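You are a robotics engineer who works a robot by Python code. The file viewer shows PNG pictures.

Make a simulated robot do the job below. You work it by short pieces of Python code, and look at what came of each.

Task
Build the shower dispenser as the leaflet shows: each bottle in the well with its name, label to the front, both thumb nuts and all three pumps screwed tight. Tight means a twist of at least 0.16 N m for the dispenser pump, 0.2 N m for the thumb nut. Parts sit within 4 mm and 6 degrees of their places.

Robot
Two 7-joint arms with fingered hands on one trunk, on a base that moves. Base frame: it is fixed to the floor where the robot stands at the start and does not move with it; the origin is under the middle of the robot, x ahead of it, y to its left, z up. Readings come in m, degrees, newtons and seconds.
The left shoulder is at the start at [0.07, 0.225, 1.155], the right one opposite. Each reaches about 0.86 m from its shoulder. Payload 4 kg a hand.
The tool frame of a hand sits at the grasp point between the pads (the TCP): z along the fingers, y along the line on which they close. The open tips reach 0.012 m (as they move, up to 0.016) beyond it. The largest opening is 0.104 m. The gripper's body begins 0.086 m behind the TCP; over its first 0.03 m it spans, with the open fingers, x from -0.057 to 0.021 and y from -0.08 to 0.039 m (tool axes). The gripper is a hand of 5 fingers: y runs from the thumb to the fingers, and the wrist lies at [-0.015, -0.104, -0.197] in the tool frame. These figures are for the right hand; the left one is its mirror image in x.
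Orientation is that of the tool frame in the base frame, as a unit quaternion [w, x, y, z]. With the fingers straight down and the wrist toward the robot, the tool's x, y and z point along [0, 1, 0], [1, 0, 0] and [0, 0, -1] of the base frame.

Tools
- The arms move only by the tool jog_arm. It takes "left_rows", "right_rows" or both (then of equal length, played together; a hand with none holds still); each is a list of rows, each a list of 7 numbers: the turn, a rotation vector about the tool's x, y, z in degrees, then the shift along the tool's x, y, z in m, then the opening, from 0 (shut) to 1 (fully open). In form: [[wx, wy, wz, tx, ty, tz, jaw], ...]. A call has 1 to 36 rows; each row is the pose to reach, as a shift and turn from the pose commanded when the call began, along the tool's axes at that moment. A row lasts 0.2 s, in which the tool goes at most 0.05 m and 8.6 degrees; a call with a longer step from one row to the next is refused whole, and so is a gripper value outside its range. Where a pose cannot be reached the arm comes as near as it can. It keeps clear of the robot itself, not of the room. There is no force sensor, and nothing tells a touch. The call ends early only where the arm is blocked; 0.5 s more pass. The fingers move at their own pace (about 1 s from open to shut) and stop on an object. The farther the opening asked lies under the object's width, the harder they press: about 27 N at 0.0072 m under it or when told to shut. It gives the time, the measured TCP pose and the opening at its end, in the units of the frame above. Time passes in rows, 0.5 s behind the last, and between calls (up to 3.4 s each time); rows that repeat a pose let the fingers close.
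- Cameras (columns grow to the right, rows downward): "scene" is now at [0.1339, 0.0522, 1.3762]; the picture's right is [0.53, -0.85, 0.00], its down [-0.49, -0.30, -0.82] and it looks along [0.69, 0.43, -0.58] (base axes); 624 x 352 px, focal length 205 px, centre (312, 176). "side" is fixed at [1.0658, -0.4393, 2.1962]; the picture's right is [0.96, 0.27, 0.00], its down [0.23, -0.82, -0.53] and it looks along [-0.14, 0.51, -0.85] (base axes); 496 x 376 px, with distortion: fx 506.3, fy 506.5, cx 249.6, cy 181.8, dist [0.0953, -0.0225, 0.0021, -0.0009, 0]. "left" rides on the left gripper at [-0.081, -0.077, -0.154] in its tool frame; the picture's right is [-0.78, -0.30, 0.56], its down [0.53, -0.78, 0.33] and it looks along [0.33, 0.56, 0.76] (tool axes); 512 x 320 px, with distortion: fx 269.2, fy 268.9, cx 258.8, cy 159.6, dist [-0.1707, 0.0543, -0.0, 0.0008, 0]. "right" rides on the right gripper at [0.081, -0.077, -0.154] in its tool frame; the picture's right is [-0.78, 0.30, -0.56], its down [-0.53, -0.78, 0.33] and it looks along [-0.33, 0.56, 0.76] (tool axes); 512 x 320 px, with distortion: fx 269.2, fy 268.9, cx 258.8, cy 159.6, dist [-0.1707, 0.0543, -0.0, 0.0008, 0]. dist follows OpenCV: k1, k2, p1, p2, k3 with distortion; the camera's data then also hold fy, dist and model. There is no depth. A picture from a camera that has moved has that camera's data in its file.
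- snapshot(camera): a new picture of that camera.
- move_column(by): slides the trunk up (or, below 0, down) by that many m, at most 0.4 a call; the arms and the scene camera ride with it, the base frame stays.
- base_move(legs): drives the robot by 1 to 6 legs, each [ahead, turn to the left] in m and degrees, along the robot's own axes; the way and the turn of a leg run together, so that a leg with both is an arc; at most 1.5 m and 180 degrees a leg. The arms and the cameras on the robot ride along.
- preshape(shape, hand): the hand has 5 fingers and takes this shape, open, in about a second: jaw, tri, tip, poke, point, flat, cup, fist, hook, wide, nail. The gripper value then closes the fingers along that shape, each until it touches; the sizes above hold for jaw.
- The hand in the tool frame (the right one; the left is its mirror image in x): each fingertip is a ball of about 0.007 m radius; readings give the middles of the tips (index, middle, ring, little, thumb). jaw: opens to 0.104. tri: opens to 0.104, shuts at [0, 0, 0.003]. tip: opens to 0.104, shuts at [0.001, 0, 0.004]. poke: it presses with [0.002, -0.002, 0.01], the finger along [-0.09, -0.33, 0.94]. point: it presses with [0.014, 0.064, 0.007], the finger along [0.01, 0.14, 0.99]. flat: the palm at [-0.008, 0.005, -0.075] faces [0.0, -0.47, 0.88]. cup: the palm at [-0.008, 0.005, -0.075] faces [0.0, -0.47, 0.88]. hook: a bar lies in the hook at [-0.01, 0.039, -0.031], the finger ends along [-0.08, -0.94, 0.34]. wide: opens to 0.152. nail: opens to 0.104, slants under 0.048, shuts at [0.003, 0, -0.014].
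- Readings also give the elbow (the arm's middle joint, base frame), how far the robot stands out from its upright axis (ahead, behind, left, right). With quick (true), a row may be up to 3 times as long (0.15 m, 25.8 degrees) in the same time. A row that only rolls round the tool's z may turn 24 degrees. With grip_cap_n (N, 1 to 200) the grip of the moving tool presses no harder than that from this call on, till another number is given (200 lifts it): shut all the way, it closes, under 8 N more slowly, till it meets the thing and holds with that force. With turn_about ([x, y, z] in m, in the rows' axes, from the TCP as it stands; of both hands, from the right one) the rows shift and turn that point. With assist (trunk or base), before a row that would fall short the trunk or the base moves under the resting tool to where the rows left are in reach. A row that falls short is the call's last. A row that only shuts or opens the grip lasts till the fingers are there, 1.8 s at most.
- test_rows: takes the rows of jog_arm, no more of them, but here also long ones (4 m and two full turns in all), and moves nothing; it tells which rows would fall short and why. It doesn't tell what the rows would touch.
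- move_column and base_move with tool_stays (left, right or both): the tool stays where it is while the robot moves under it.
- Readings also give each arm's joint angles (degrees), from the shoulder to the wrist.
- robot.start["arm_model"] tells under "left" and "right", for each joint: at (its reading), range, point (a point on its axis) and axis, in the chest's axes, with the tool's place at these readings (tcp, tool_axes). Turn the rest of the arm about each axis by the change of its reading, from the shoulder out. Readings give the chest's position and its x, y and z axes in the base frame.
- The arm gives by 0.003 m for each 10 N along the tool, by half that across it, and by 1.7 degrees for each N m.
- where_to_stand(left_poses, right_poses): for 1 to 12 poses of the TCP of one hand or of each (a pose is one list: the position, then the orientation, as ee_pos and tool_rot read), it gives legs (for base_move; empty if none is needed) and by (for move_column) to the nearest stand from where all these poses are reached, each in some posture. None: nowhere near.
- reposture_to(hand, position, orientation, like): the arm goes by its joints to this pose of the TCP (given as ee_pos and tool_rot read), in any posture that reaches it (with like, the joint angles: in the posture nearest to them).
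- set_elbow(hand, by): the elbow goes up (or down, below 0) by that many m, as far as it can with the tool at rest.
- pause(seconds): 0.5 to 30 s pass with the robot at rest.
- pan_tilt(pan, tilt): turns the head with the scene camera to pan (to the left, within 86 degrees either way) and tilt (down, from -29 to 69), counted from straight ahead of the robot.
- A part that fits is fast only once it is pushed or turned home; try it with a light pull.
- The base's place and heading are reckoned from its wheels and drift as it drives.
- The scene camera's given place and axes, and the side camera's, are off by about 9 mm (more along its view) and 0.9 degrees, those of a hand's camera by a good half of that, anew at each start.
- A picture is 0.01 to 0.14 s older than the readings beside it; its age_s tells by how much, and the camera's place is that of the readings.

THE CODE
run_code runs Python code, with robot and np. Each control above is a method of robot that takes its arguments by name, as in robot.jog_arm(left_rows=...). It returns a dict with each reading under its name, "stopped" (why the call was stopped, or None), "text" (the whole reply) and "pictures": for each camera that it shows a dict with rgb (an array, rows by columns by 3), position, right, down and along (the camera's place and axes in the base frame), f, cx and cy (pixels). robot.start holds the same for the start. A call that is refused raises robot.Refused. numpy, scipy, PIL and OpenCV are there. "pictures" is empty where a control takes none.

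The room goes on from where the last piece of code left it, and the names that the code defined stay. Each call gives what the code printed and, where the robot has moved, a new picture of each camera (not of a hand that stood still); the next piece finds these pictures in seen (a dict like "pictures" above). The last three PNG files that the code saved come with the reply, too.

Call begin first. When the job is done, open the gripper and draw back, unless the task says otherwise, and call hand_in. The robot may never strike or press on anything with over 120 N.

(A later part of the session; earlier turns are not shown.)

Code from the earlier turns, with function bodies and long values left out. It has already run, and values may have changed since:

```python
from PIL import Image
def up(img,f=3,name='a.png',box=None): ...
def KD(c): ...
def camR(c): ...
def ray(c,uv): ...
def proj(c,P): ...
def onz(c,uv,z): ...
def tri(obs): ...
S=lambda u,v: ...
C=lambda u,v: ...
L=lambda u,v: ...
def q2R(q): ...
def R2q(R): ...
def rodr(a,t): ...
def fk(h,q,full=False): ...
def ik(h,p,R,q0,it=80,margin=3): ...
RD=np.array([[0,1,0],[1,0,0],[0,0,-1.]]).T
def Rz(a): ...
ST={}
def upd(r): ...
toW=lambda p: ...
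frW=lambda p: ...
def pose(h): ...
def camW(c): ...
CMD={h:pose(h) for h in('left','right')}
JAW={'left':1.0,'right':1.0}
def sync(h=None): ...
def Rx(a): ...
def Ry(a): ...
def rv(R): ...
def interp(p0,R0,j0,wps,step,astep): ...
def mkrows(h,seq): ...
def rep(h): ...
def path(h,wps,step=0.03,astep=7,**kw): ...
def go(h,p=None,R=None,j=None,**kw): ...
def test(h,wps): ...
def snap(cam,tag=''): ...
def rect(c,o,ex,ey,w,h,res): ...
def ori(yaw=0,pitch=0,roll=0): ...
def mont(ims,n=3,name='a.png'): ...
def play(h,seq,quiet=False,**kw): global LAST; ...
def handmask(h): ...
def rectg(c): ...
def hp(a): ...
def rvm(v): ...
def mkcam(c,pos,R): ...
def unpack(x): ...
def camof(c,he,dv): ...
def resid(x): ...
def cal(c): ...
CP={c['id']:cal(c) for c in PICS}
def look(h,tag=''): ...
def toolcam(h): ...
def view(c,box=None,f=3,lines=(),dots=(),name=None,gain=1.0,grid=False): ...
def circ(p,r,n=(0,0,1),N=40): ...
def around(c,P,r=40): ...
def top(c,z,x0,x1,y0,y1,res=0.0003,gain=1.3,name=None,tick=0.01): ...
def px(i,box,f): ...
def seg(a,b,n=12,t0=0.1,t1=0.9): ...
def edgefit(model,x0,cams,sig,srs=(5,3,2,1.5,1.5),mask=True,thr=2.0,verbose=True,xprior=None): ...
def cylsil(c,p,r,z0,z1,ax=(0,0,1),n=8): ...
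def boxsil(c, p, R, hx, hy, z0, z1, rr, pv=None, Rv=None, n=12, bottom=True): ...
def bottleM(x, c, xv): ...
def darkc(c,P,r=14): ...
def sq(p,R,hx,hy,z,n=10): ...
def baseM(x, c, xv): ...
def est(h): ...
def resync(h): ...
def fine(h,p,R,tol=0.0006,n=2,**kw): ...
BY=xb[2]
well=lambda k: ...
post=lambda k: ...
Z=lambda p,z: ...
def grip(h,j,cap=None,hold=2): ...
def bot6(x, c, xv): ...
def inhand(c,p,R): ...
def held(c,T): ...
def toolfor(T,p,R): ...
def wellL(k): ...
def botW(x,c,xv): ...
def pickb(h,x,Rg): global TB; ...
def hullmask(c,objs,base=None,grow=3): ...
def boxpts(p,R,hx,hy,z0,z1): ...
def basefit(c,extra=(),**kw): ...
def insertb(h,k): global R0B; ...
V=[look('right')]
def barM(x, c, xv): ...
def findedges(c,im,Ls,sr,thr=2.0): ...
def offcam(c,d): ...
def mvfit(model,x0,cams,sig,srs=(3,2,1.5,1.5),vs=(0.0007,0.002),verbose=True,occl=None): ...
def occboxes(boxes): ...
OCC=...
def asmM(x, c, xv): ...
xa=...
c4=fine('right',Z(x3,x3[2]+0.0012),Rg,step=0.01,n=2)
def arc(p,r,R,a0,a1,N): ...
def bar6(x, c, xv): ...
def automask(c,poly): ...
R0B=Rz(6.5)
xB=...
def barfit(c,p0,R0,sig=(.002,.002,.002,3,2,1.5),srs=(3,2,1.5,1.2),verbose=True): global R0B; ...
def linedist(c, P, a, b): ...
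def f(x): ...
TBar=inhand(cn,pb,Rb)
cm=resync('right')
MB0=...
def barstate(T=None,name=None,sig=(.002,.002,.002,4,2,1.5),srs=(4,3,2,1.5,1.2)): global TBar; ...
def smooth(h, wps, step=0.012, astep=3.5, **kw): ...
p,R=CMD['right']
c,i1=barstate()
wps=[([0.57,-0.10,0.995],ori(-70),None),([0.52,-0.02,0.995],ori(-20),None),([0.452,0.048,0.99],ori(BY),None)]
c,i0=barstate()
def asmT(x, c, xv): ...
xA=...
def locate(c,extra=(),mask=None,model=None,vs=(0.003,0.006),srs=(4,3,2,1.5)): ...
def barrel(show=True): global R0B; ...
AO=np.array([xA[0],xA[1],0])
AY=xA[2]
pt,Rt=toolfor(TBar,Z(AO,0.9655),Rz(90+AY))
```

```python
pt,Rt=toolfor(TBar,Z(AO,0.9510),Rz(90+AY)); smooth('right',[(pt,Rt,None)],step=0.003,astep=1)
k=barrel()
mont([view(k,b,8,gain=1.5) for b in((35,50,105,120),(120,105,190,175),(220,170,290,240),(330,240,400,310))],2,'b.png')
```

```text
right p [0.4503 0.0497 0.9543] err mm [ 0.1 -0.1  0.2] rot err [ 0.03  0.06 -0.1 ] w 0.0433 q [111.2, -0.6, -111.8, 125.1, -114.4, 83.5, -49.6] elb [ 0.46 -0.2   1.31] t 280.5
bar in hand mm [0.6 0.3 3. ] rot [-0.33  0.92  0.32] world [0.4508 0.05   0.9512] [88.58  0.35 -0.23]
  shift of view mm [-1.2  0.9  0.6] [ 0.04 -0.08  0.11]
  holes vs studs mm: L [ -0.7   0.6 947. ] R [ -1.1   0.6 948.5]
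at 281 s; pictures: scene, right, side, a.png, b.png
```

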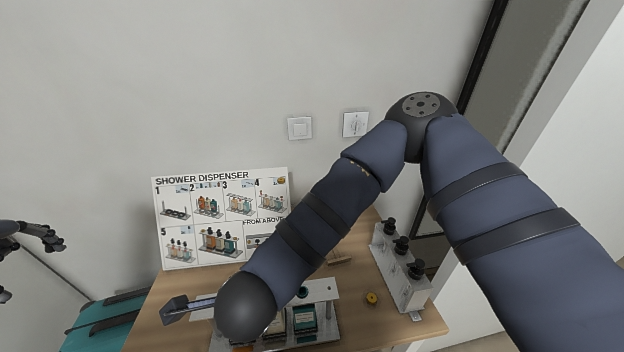

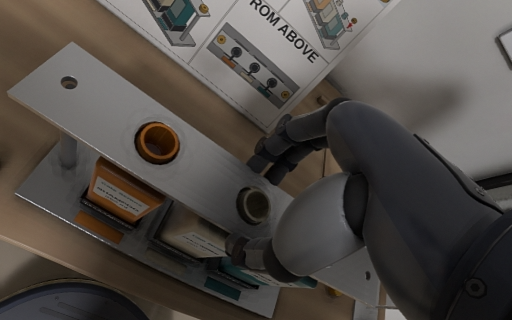

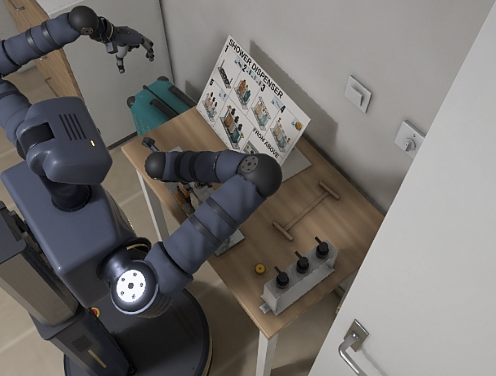

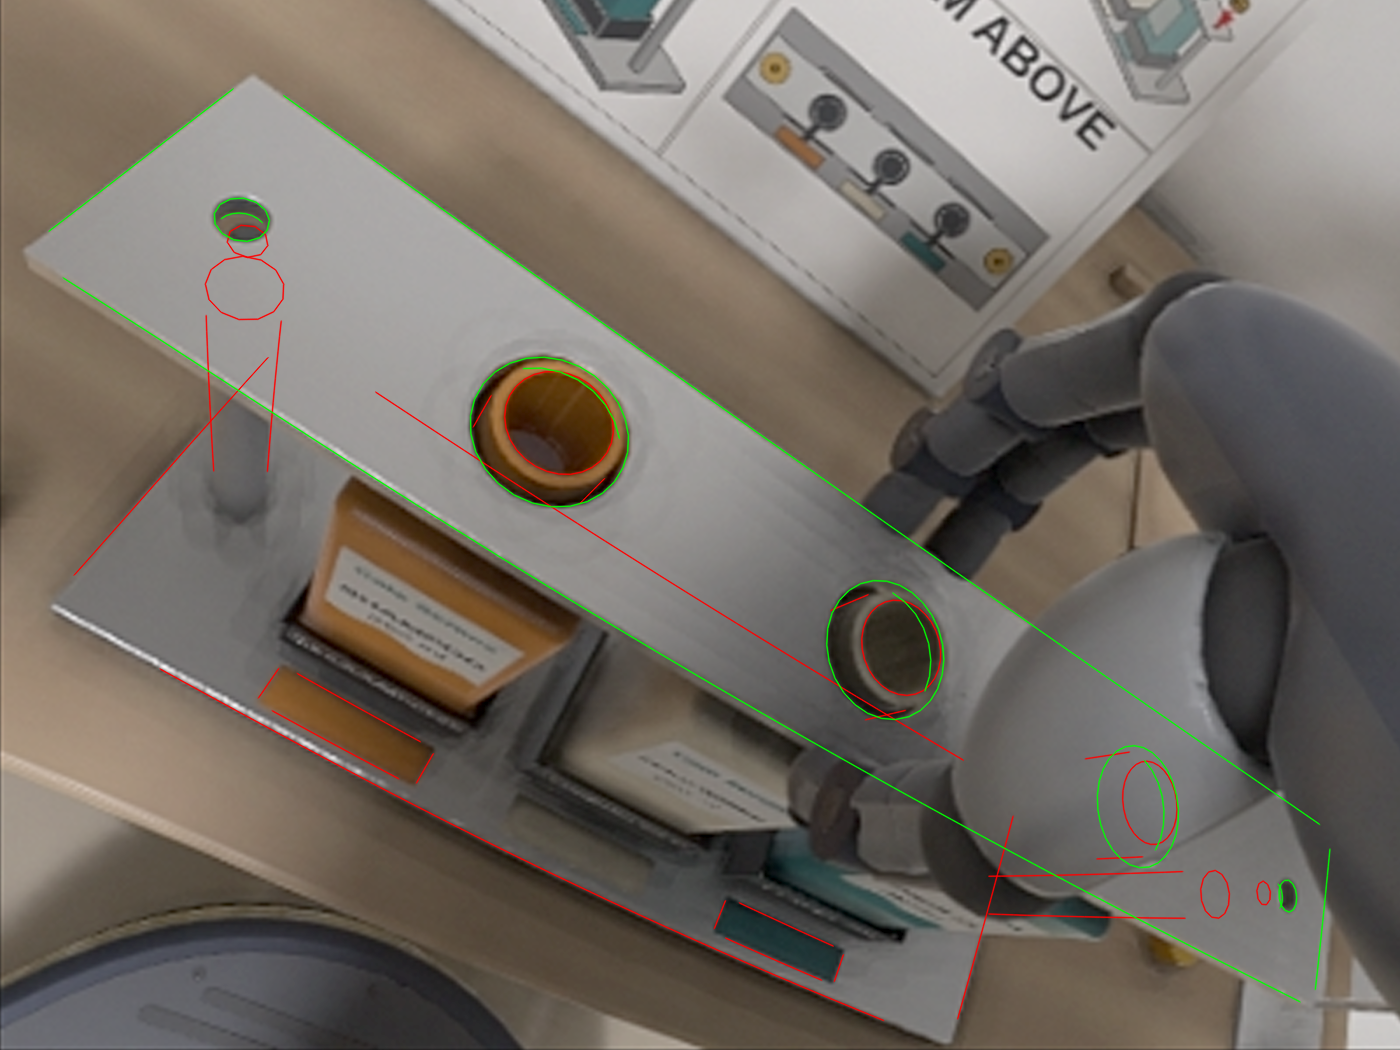

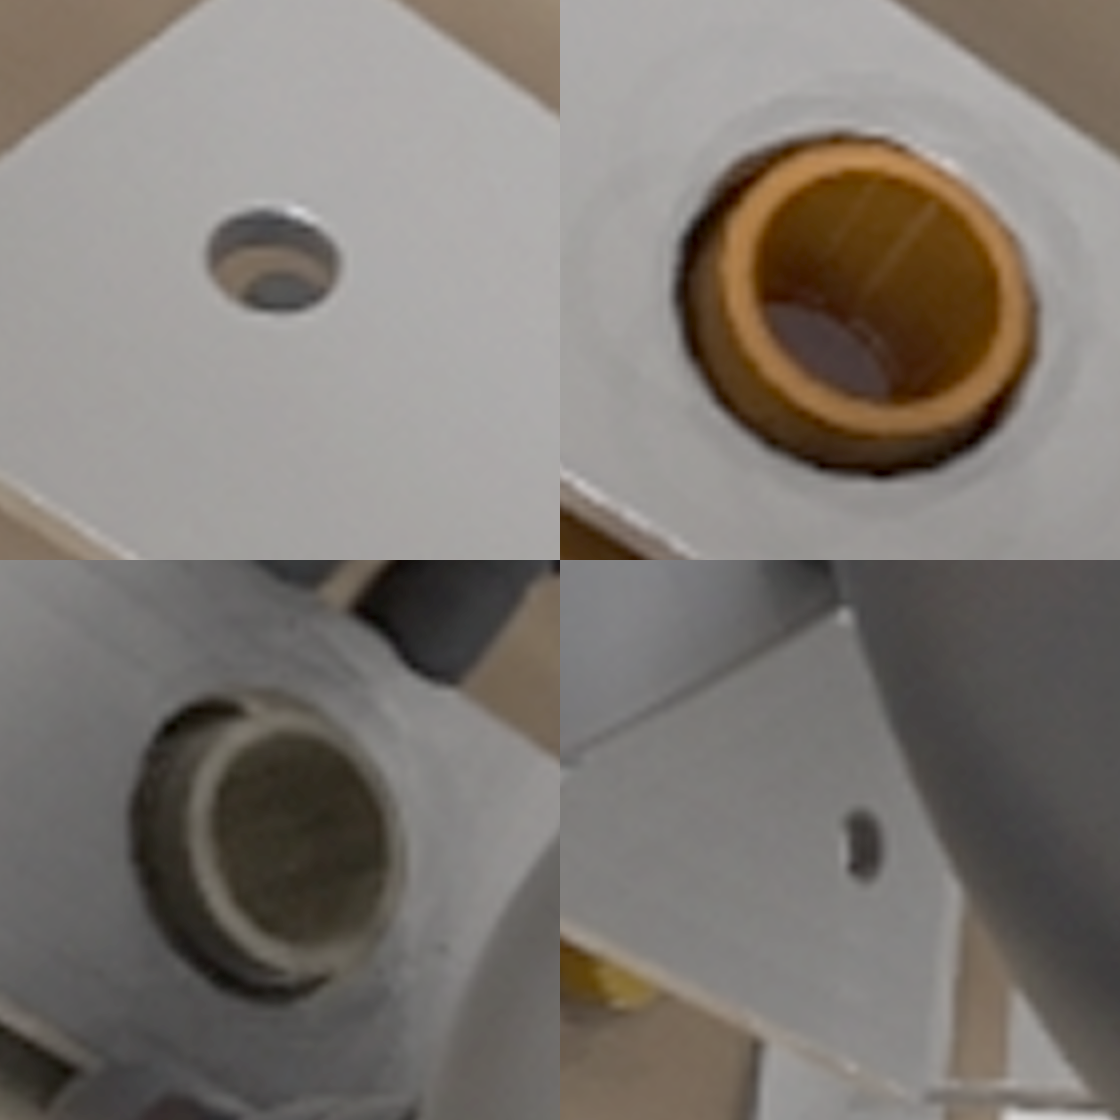

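```python
pt,Rt=toolfor(TBar,Z(AO,0.9505),Rz(90+AY)); path('right',[(pt,Rt,None,2),(pt-[0,0,0.008],Rt,None,6)])
k=barrel()
mont([view(k,b,8,gain=1.5) for b in((35,50,105,120),(330,240,400,310))],2,'b.png')
```

```text
right p [0.4517 0.0497 0.9463] err mm [ 1.4 -0.1  0.8] rot err [-0.36 -0.18 -0.17] w 0.0425 q [111.1, -0.9, -113.1, 125.0, -115.2, 82.6, -48.9] elb [ 0.46 -0.2   1.3 ] t 282.4
bar in hand mm [ 0.1 -0.1  2.9] rot [-0.61  1.65  0.34] world [0.4515 0.0496 0.9435] [88.59 -0.4  -0.54]
  shift of view mm [-0.8 -0.1  0.2] [0.06 0.02 0.07]
  holes vs studs mm: L [  0.5  -0.8 940.8] R [ -0.   -0.8 938.7]
at 282 s; pictures: scene, right, side, a.png, b.png
```

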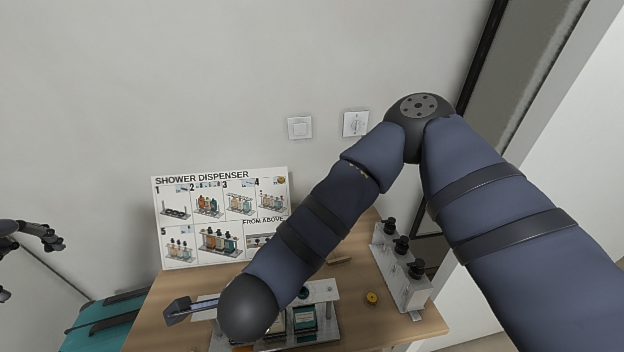

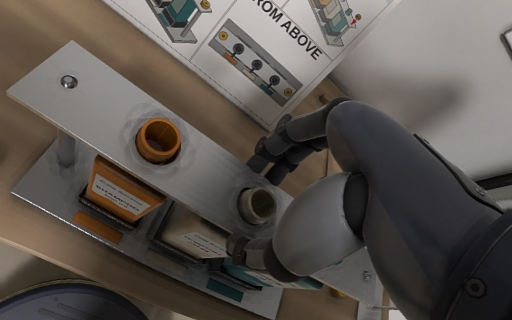

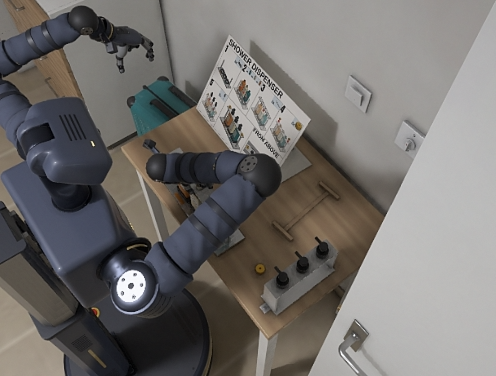

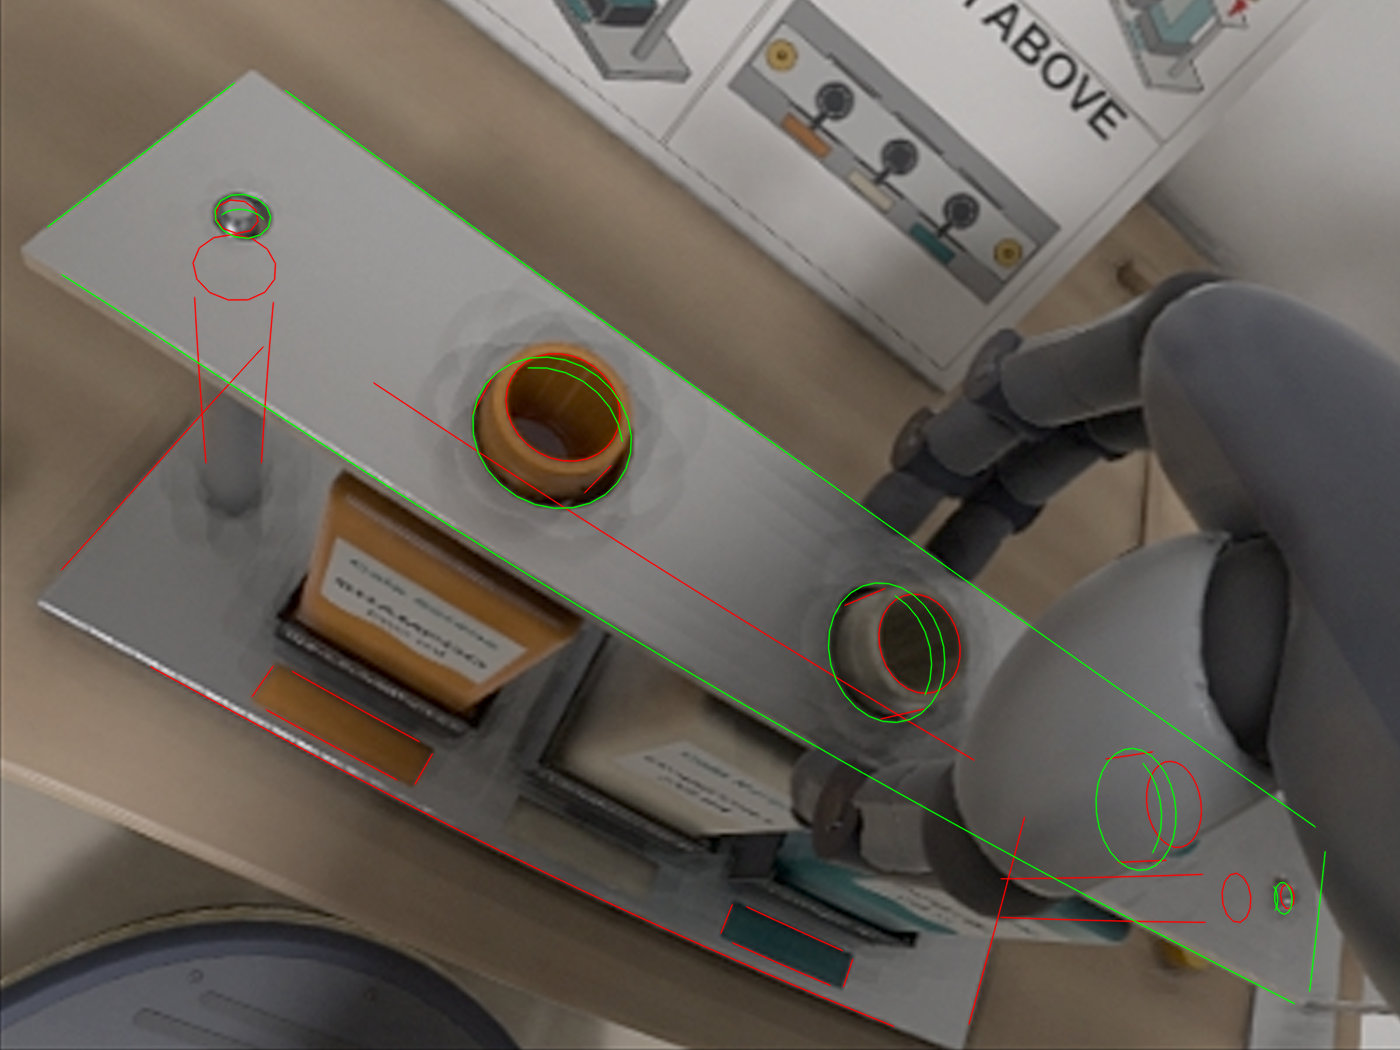

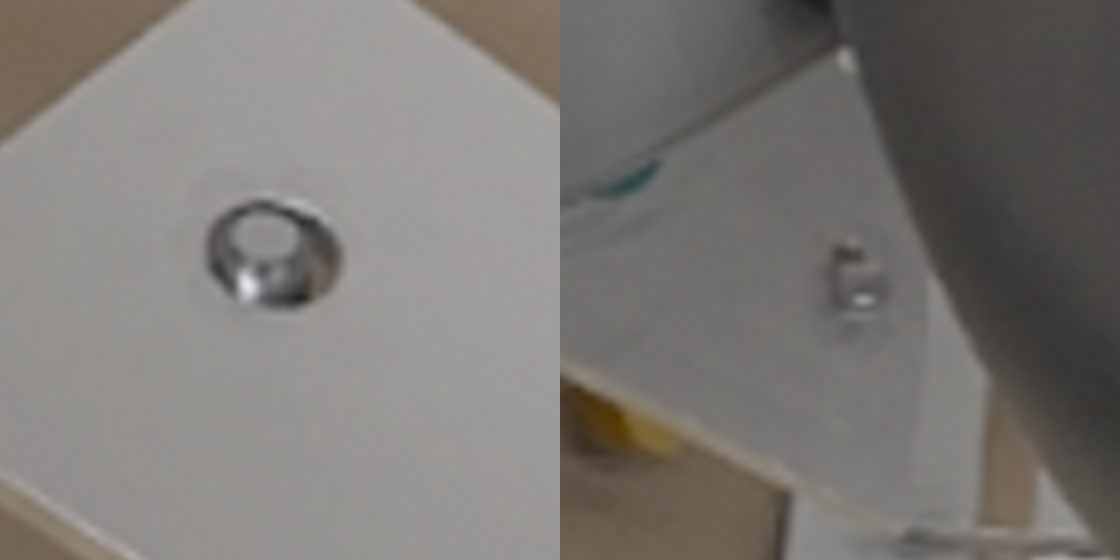

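```python
pt,Rt=toolfor(TBar,Z(AO,0.933),Rz(90+AY)); path('right',[(pt,Rt,None,7)])
k=barrel(False)
grip('right',0.65)
go('right',pt+[0,0,0.05],step=0.02,quiet=True)
W1=[look('right')]
for p,R in(([0.47,0.0,1.02],ori(0)),([0.47,-0.10,1.0],ori(0)),([0.48,-0.07,0.99],ori(-35))):
    go('right',p,R,quiet=True); W1.append(look('right'))
R0B=Rz(90+AY)
xb2,cc,sd=mvfit(bar6,[*Z(AO,0.933),0,0,0,*xB[6:]],W1,[.003,.003,.003,1,1,1]+[0]*5)
mont([view(k,(0,60,400,320),1.9,bar6(xb2,k,xb2),gain=1.3) for k in cc],2)
```

```text
right p [0.4515 0.0503 0.937 ] err mm [0.8 0.1 1.1] rot err [ 0.44  0.04 -0.2 ] w 0.0424 q [109.8, -1.4, -114.2, 124.3, -116.3, 82.1, -48.5] elb [ 0.46 -0.2   1.3 ] t 284.2
bar in hand mm [-0.1  0.1  2.8] rot [-0.16  1.18  0.18] world [0.4511 0.0504 0.934 ] [88.71  0.04  0.45]
  shift of view mm [-0.3 -0.2 -0.4] [ 0.09 -0.02  0.02]
  holes vs studs mm: L [  0.3  -0.1 929.8] R [  0.1  -0.1 929.5]
right width 0.0682 tips [[9.5, 41.2, 4.2], [-8.7, 40.6, 4.3], [-0.5, -42.3, 3.9]]
mv [ 0.4513  0.0502  0.9337 -0.081  -1.1198  0.2206  0.1519  0.024   0.0138  0.004   0.0044] n 524 rms 0.49
at 291 s; pictures: scene, right, side, a.png
```

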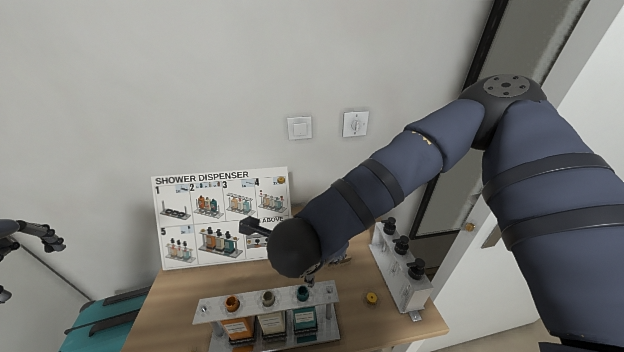

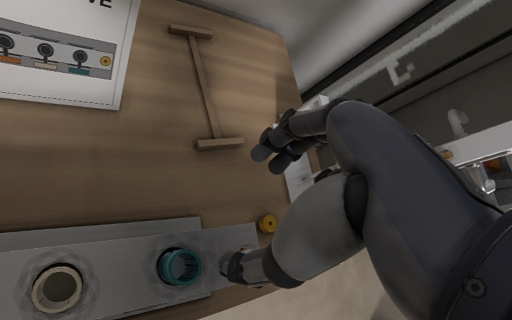

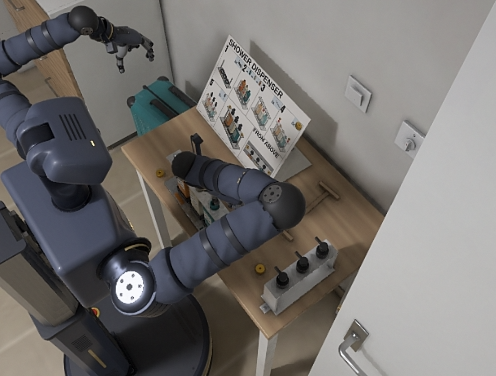

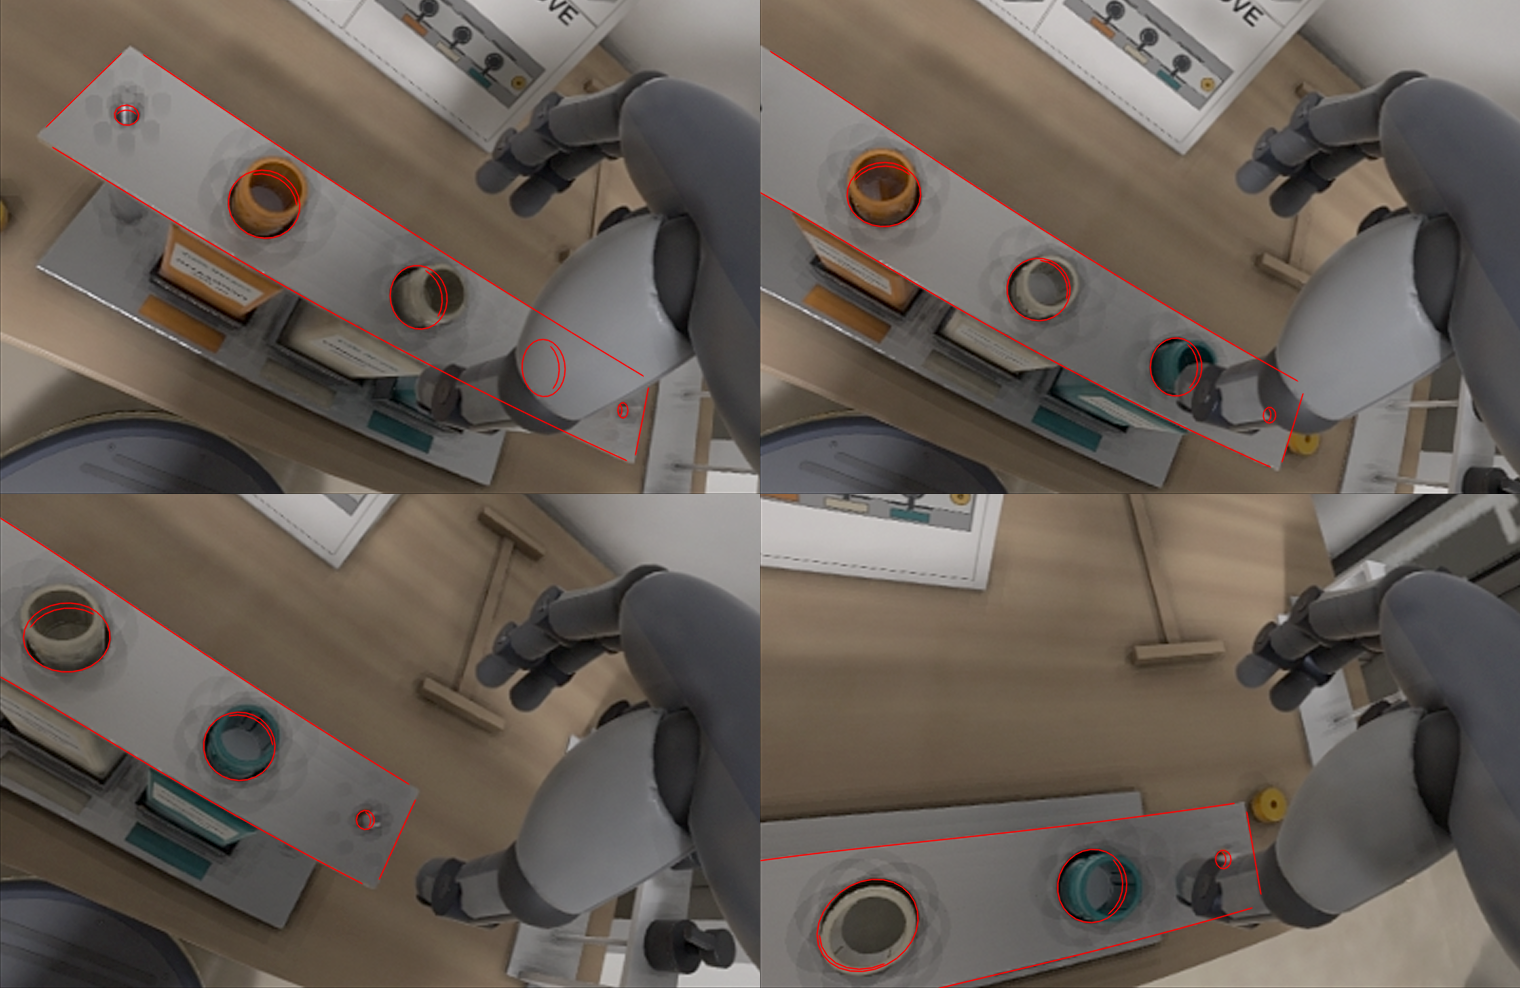

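```python
def nutM(x,c,xv):
    # x,y,ztop,r,height,rhole
    p=np.array([x[0],x[1],0]); d=c['position']-xv[:3]; a=np.degrees(np.arctan2(d[1],d[0])); I=np.eye(3)
    return [arc(Z(p,x[2]),x[3],I,a+80,a+280,18),arc(Z(p,x[2]-x[4]),x[3],I,a-80,a+80,14),arc(Z(p,x[2]),x[5],I,0,360,12)]
a=tri([(CP[20],(123,271)),(CP[19],(187,230)),(CP[13],(272,195))]);b=tri([(CP[17],(29,186)),(CP[9],(381,250)),(CP[8],(396,232))]);print(a,b)
nR,cR,sd=mvfit(nutM,[*a[0],0.012,0.012,0.003],[CP[i] for i in(19,20,13)]+[V[4],W1[3]],[.003,.003,.003,.002,.003,.001])
cls=[c for c in CP.values() if c['cam']=='left' and c['tp'][2]<0.98 and c['tp'][1]>0.1 and c['tp'][0]<0.51][:8]
nL,cL,sd=mvfit(nutM,[*b[0],0.012,0.012,0.003],cls,[.003,.003,.003,.002,.003,.001])
mont([view(k,around(k,nR[:3],22),8,nutM(nR,k,nR),gain=1.3) for k in cR[:4]]+[view(k,around(k,nL[:3],22),8,nutM(nL,k,nL),gain=1.3) for k in cL[-4:]],4)
def rng(h,p,ch,q0):
    out=[]
    for sg in(1,-1):
        q,e=ik(h,np.array(p)-ch,RD,q0); a=0
        while abs(a)<300:
            q2,e=ik(h,np.array(p)-ch,ori(a+sg*10),q)
            if e>1e-3 or np.abs(q2-q).max()>35: break
            q=q2;a+=sg*10
        out.append(a)
    return out
qr=[95,30,-105,120,-130,80,-75]; ql=[90,50,-105,125,45,-70,90]
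for ch in([0.08,0,1.19],[0.08,0,1.32],[0,0,1.19],[0,0,1.32],[-0.04,0,1.3],[0,0,1.42]):
    ch=np.array(ch); print(ch,'Rnut',rng('right',Z(post(-1),0.95),ch,qr),'Lnut',rng('left',Z(post(1),0.95),ch,ql),'pumps R',[rng('right',Z(well(k),0.965),ch,qr) for k in(-1,0,1)],'L',[rng('left',Z(well(k),0.965),ch,ql) for k in(1,)])
```

```text
(array([ 0.4726, -0.214 ,  0.8093]), [[-0.0, -0.5], [-0.2, 0.7], [0.1, -0.2]]) (array([0.4129, 0.2418, 0.8142]), [[0.0, -0.2], [0.2, 0.5], [-0.0, -0.3]])
mv [ 0.4737 -0.2141  0.8111  0.0125  0.0168  0.003 ] n 144 rms 0.38
mv [0.4115 0.2409 0.8132 0.0128 0.0007 0.0031] n 308 rms 0.22
[0.08 0.   1.19] Rnut [0, 0] Lnut [0, 0] pumps R [[80, -270], [80, -300], [80, -50]] L [[0, 0]]
[0.08 0.   1.32] Rnut [10, -300] Lnut [70, -60] pumps R [[80, -300], [100, -300], [110, -50]] L [[60, -70]]
[0.   0.   1.19] Rnut [60, -290] Lnut [90, -230] pumps R [[60, -290], [70, -290], [70, -60]] L [[80, -240]]
[0.   0.   1.32] Rnut [70, -300] Lnut [90, -60] pumps R [[70, -300], [70, -300], [70, -60]] L [[80, -60]]
[-0.04  0.    1.3 ] Rnut [60, -290] Lnut [100, -50] pumps R [[60, -300], [70, -280], [70, -50]] L [[90, -230]]
[0.   0.   1.42] Rnut [0, -300] Lnut [100, -300] pumps R [[20, -300], [80, -300], [70, -50]] L [[90, -70]]
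at 291 s; pictures: a.png
```

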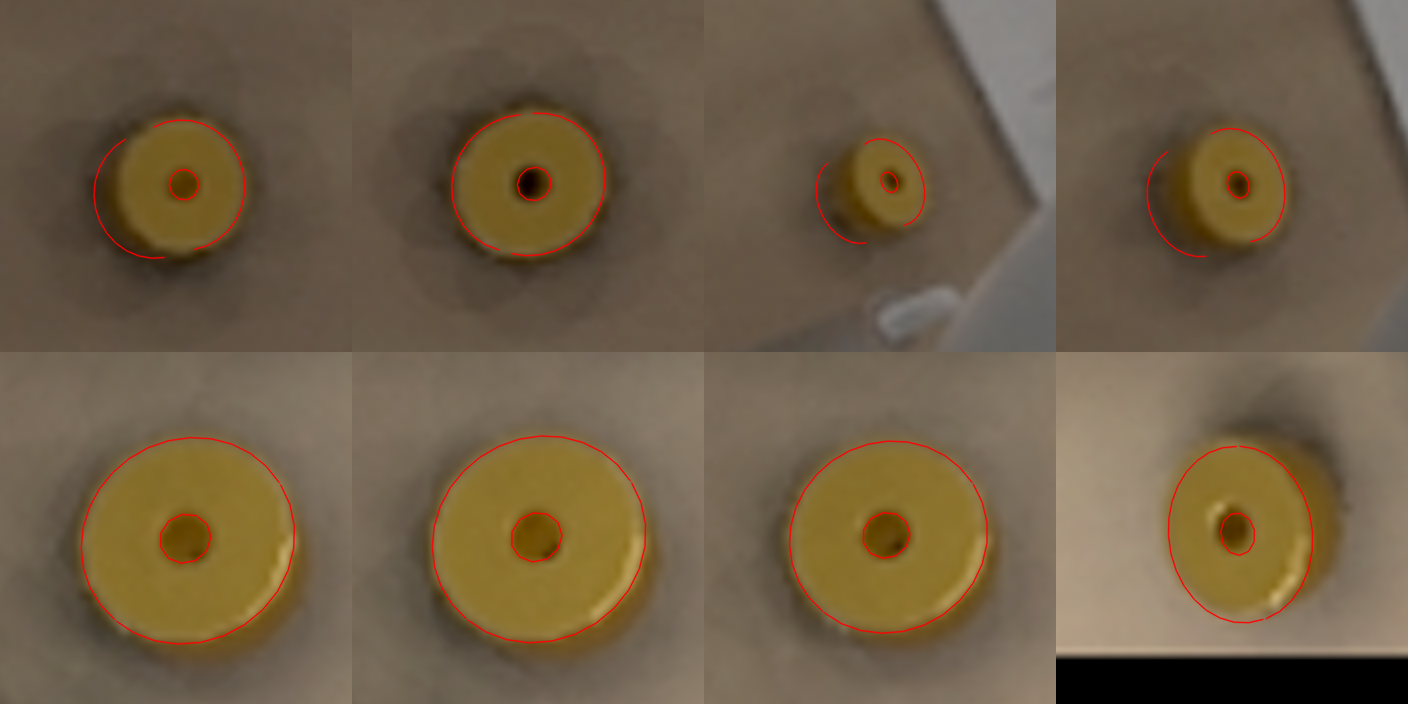

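```python
resync('right'); go('right',[0.53,-0.12,1.02],ori(-40),0.42,quiet=True)
upd(robot.move_column(by=0.11)); upd(robot.base_move(legs=[[-0.08,0]])); sync()
print(ST['robot x, y, heading'],toW(ST['chest position']))
upd(robot.pan_tilt(pan=0,tilt=50))
W2=[]
for p,R in(([0.45,-0.10,1.02],ori(-5)),([0.49,-0.17,1.02],ori(-85)),([0.49,-0.22,1.04],ori(-90)),([0.53,-0.30,1.04],ori(-60)),([0.50,-0.30,1.04],ori(-10))):
    go('right',p,R); W2.append(resync('right'))
mont([view(k,None,1,gain=1.4) for k in W2],3)
```

```text
[0.504, -0.1256, 50.7] [0.0046 0.0013 1.2982]
right p [ 0.4491 -0.0982  1.0215] err mm [-0.9  1.8  1.5] rot err [ 0.25 -0.04  0.27] w 0.0426 q [108.1, 28.9, -126.3, 130.1, -133.4, 72.3, -61.6] elb [ 0.36 -0.37  1.38] t 299.6
right p [ 0.4905 -0.1711  1.0184] err mm [ 0.5 -1.1 -1.6] rot err [-0.21  0.09 -0.35] w 0.0426 q [99.8, 22.8, -116.6, 102.2, -96.7, 101.5, -17.3] elb [ 0.38 -0.34  1.34] t 302.4
right p [ 0.4915 -0.2195  1.0421] err mm [1.5 0.5 2.1] rot err [ 0.36 -0.05  0.4 ] w 0.0426 q [103.0, 30.9, -117.0, 105.0, -96.2, 102.4, -19.3] elb [ 0.36 -0.38  1.35] t 303.3
right p [ 0.5305 -0.3022  1.0403] err mm [ 0.5 -2.2  0.3] rot err [-0.54  0.22 -0.06] w 0.0426 q [109.0, 45.3, -125.4, 110.3, -116.0, 86.9, -52.7] elb [ 0.3  -0.45  1.36] t 304.7
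right p [ 0.4977 -0.2983  1.0385] err mm [-2.3  1.7 -1.5] rot err [0.11 0.03 0.03] w 0.0426 q [108.2, 67.8, -124.0, 124.4, -132.7, 60.8, -99.1] elb [ 0.21 -0.52  1.33] t 306.7
at 307 s; pictures: scene, right, left, side, a.png
```

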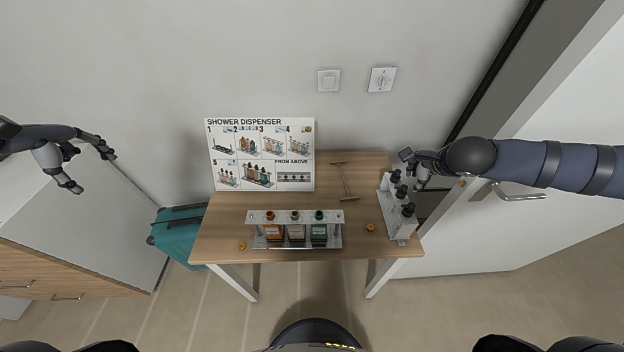

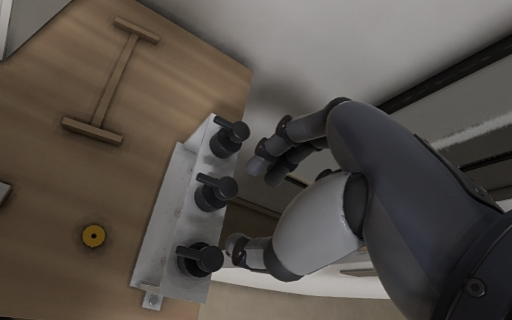

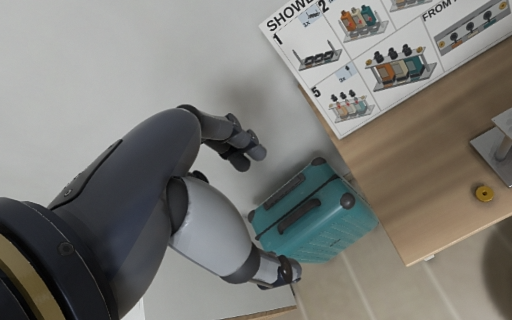

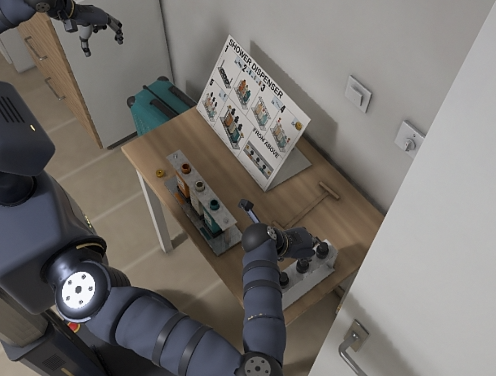

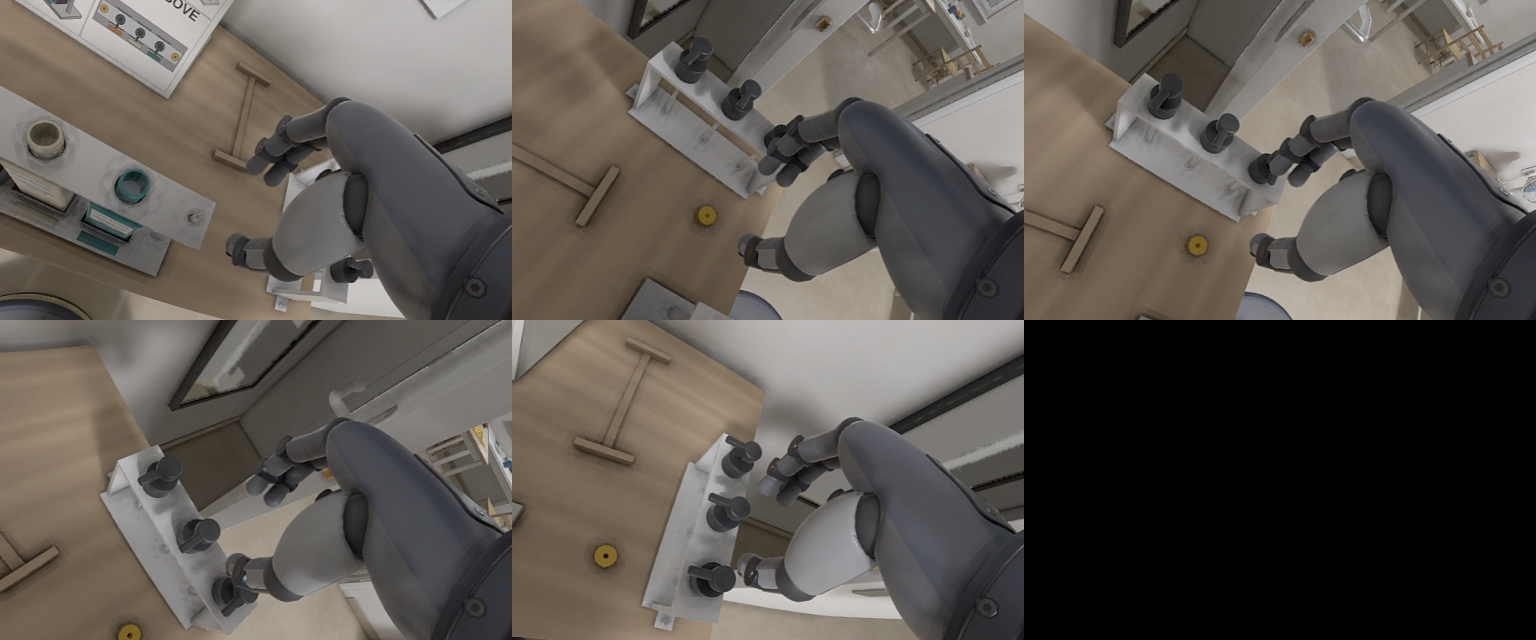

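```python
BAROCC=[(Z(AO,0.933),Rz(90+AY),[-.152,-.024,-.004],[.152,.024,-.0005])]
def asmB(x,c,xv):
    p=np.array([x[0],x[1],0]);R=Rz(x[2]); L=sq(p,R,x[21],x[22],x[15],24)+sq(p,R,0.024,0.152,0.9332,24)
    for j,k in enumerate((1,0,-1)): L+=[circ(p+R@[x[9+2*j],k*0.075+x[10+2*j],x[6]],x[7],N=30)]
    for k in(1,-1): L+=sq(p+R@[x[17],k*.075,0],R,x[18],x[19],x[20],8)
    return L
k=locate(W2[0],BAROCC,model=asmB,vs=(0.005,0.01),srs=(7,5,3,2,1.5)); print((k['tp2']-W2[0]['tp2'])*1000,rv(k['tR2']@W2[0]['tR2'].T))
n2,_,_=mvfit(nutM,[0.4737,-0.2141,0.8135,0.0128,0.008,0.003],W2[1:],[.004,.004,.003,0,0,0],srs=(5,3,2,1.5))
i0=view(k,(0,60,300,320),2.5,asmB(xA,k,xA),gain=1.3)
view(W2[4],(100,90,280,320),5,name='b.png',gain=1.8)
view(CP[[i for i in CP if CP[i] is cm][0]],(250,0,512,160),5,name='c.png',gain=1.8)
Image.fromarray(i0).save('a.png')
```

```text
[-0.1271  1.2371 -0.625 ] [-0.1781 -0.0472 -0.0829]
mv [ 0.4721 -0.2156  0.8113  0.0128  0.008   0.003 ] n 152 rms 0.49
at 307 s; pictures: b.png, c.png, a.png
```

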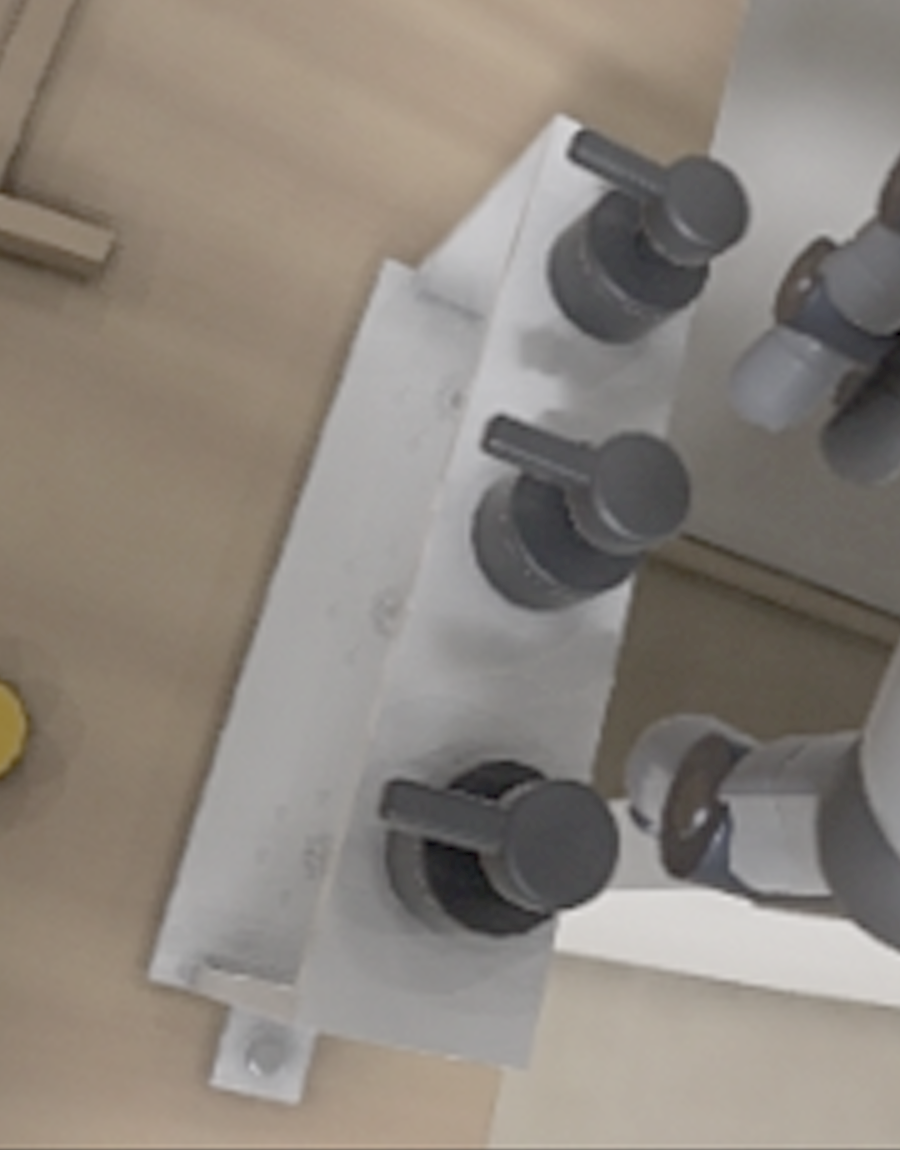

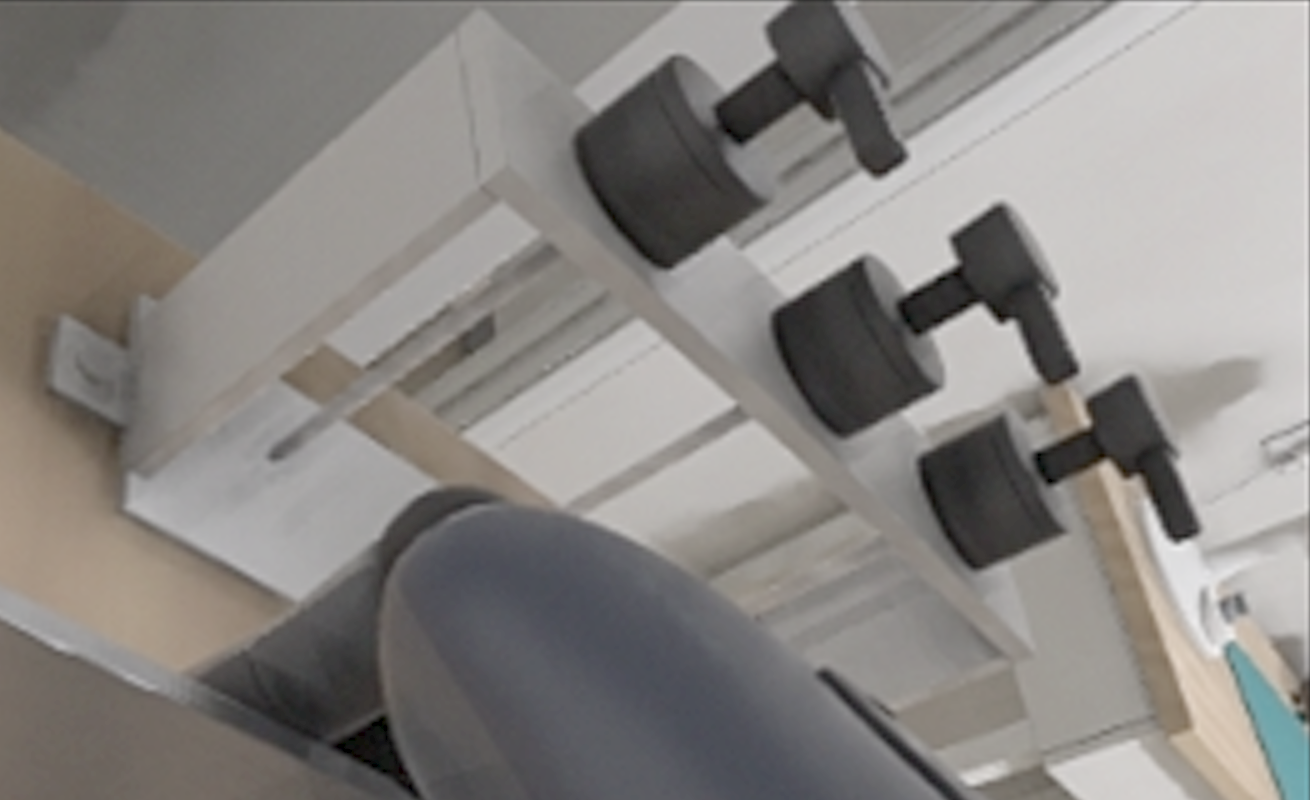

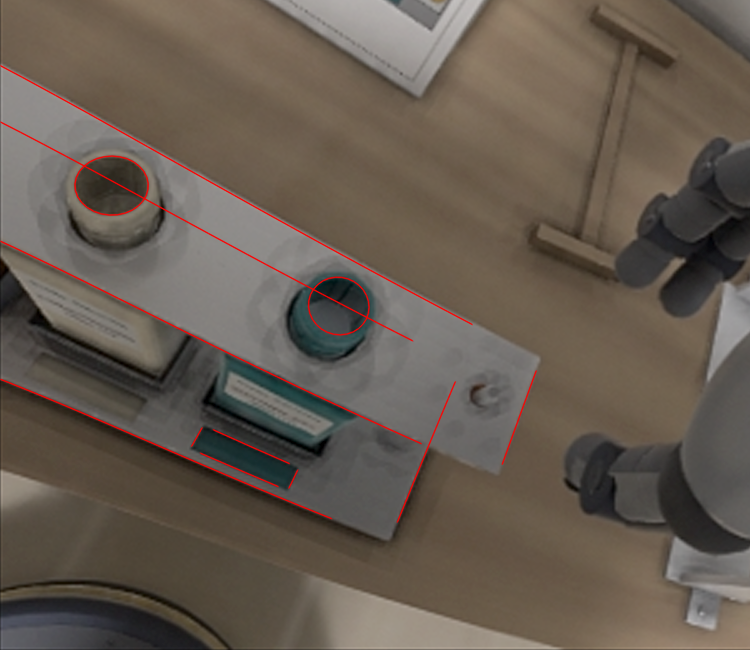

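```python
def cyl(c,p,R,r,z0,z1,pv=None,Rv=None,n=8,N=14,top=True,bottom=True,sides=True):
    pv=p if pv is None else pv; Rv=R if Rv is None else Rv
    e=(c['position']-pv)@Rv; a=np.degrees(np.arctan2(e[1],e[0])); L=[]
    if sides: L+=cylsil(c,p,r,z0,z1,R[:,2],n)
    if top: L.append(arc(p+R[:,2]*z1,r,R,a+100,a+260,N) if e[2]>z1 else arc(p+R[:,2]*z1,r,R,a-75,a+75,N))
    if bottom: L.append(arc(p+R[:,2]*z0,r,R,a-75,a+75,N) if e[2]>z0 else arc(p+R[:,2]*z0,r,R,a+100,a+260,N))
    return L
def pumpL(c,p,R,d,pv=None,Rv=None):
    # d: rc,hc,rh,h0,h1,nz len,nz halfwidth,nz z0,nz z1 ; p = collar bottom centre; spout along R x
    L=cyl(c,p,R,d[0],0,d[1],pv,Rv)+cyl(c,p,R,d[2],d[3],d[4],pv,Rv,n=5,bottom=False)
    o=(d[5]+0.010)/2
    L+=boxsil(c,p+R[:,0]*o,R,d[5]-o,d[6],d[7],d[8],0.0005,(p if pv is None else pv)+(R if Rv is None else Rv)[:,0]*o,R if Rv is None else Rv,n=6)
    return L
def pumpsM(x,c,xv):
    L=[]
    for j in range(3): L+=pumpL(c,np.array([x[3*j],x[3*j+1],x[9]]),Rz(x[3*j+2]),x[10:],np.array([xv[3*j],xv[3*j+1],xv[9]]),Rz(xv[3*j+2]))
    return L
T=lambda u,v:(W2[4],(100+(u+.5)/5-.5,90+(v+.5)/5-.5)); Uc=lambda u,v:(cm,(250+(u+.5)/5-.5,(v+.5)/5-.5))
print(tri([T(563,843),Uc(1148,412)]),tri([T(640,485),Uc(1025,245)]),tri([T(705,203),Uc(858,35)]))
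print('tip',tri([T(488,432),Uc(1068,378)]),'tube end',tri([Uc(275,455),T(455,400)]))
hs=[onz(*T(*u),0.968) for u in((563,843),(640,485),(705,203))]; print(hs)
xp,cp,sd=mvfit(pumpsM,[hs[0][0],hs[0][1],92,hs[1][0],hs[1][1],92,hs[2][0],hs[2][1],92,0.9155,0.016,0.022,0.011,0.039,0.052,0.036,0.004,0.043,0.05],W2[1:]+[cm,c4],[.003,.003,5]*3+[.003,.001,.003,.001,.003,.003,.003,.001,.002,.002],srs=(5,4,3,2,1.5,1.5),vs=(0.001,0.002))
mont([view(cp[3],(130,100,290,300),3.5,pumpsM(xp,cp[3],xp),gain=1.6),view(cp[4],(352,0,512,200),3.5,pumpsM(xp,cp[4],xp),gain=1.6)],2)
```

```text
(array([ 0.4685, -0.312 ,  0.9592]), [[1.6, -0.6], [-0.0, 1.3]]) (array([ 0.5387, -0.3107,  0.9595]), [[1.4, -0.6], [-0.2, 1.6]]) (array([ 0.6074, -0.3095,  0.9598]), [[0.9, -0.5], [-0.3, 1.4]])
tip (array([ 0.5365, -0.2775,  0.9577]), [[0.4, -0.1], [-0.0, 0.4]]) tube end (array([ 0.6086, -0.3089,  0.8091]), [[0.1, 1.0], [0.8, -0.2]])
[array([ 0.4664, -0.3067,  0.968 ]), array([ 0.5336, -0.3056,  0.968 ]), array([ 0.6  , -0.305,  0.968])]
mv [  0.4683  -0.3068  93.6976   0.5364  -0.3065 100.6139   0.6044  -0.3054  96.7902   0.9173   0.0159   0.0222   0.0113   0.039    0.0474   0.0383   0.004
   0.0449   0.05  ] n 1114 rms 0.55
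at 307 s; pictures: a.png
```

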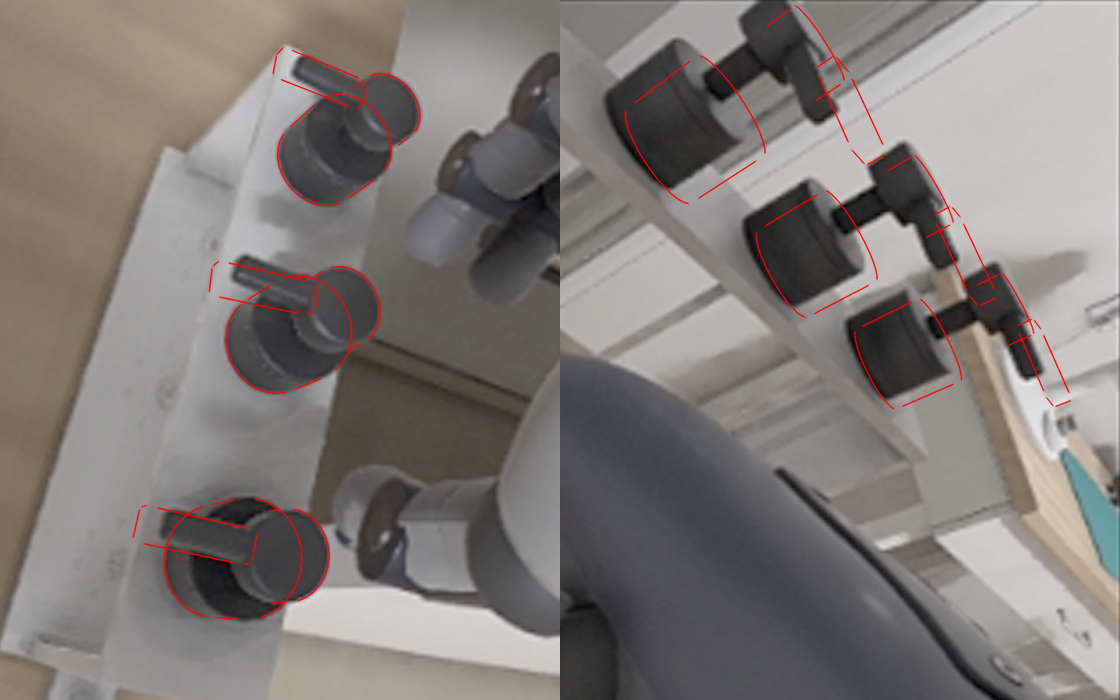

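```python
xp,cp,sd=mvfit(pumpsM,[0.4685,-0.3115,92,0.5385,-0.3103,93,0.6075,-0.3092,92,0.9105,0.016,0.022,0.011,0.038,0.050,0.034,0.0035,0.042,0.049],W2[1:]+[cm,c4],[.003,.003,5]*3+[.003,.001,.003,.001,.003,.003,.003,.001,.002,.002],srs=(4,3,2,1.5,1.5),vs=(0.001,0.002))
mont([view(cp[3],(130,100,290,300),3.5,pumpsM(xp,cp[3],xp),gain=1.6),view(cp[4],(352,0,512,200),3.5,pumpsM(xp,cp[4],xp),gain=1.6)],2)
```

```text
mv [ 0.4678 -0.3117 91.1145  0.5378 -0.3111 90.8101  0.6079 -0.3105 91.0379  0.9103  0.0165  0.0225  0.0114  0.038   0.049   0.032   0.0039  0.0424  0.0483] n 1321 rms 0.44
at 307 s; pictures: a.png
```

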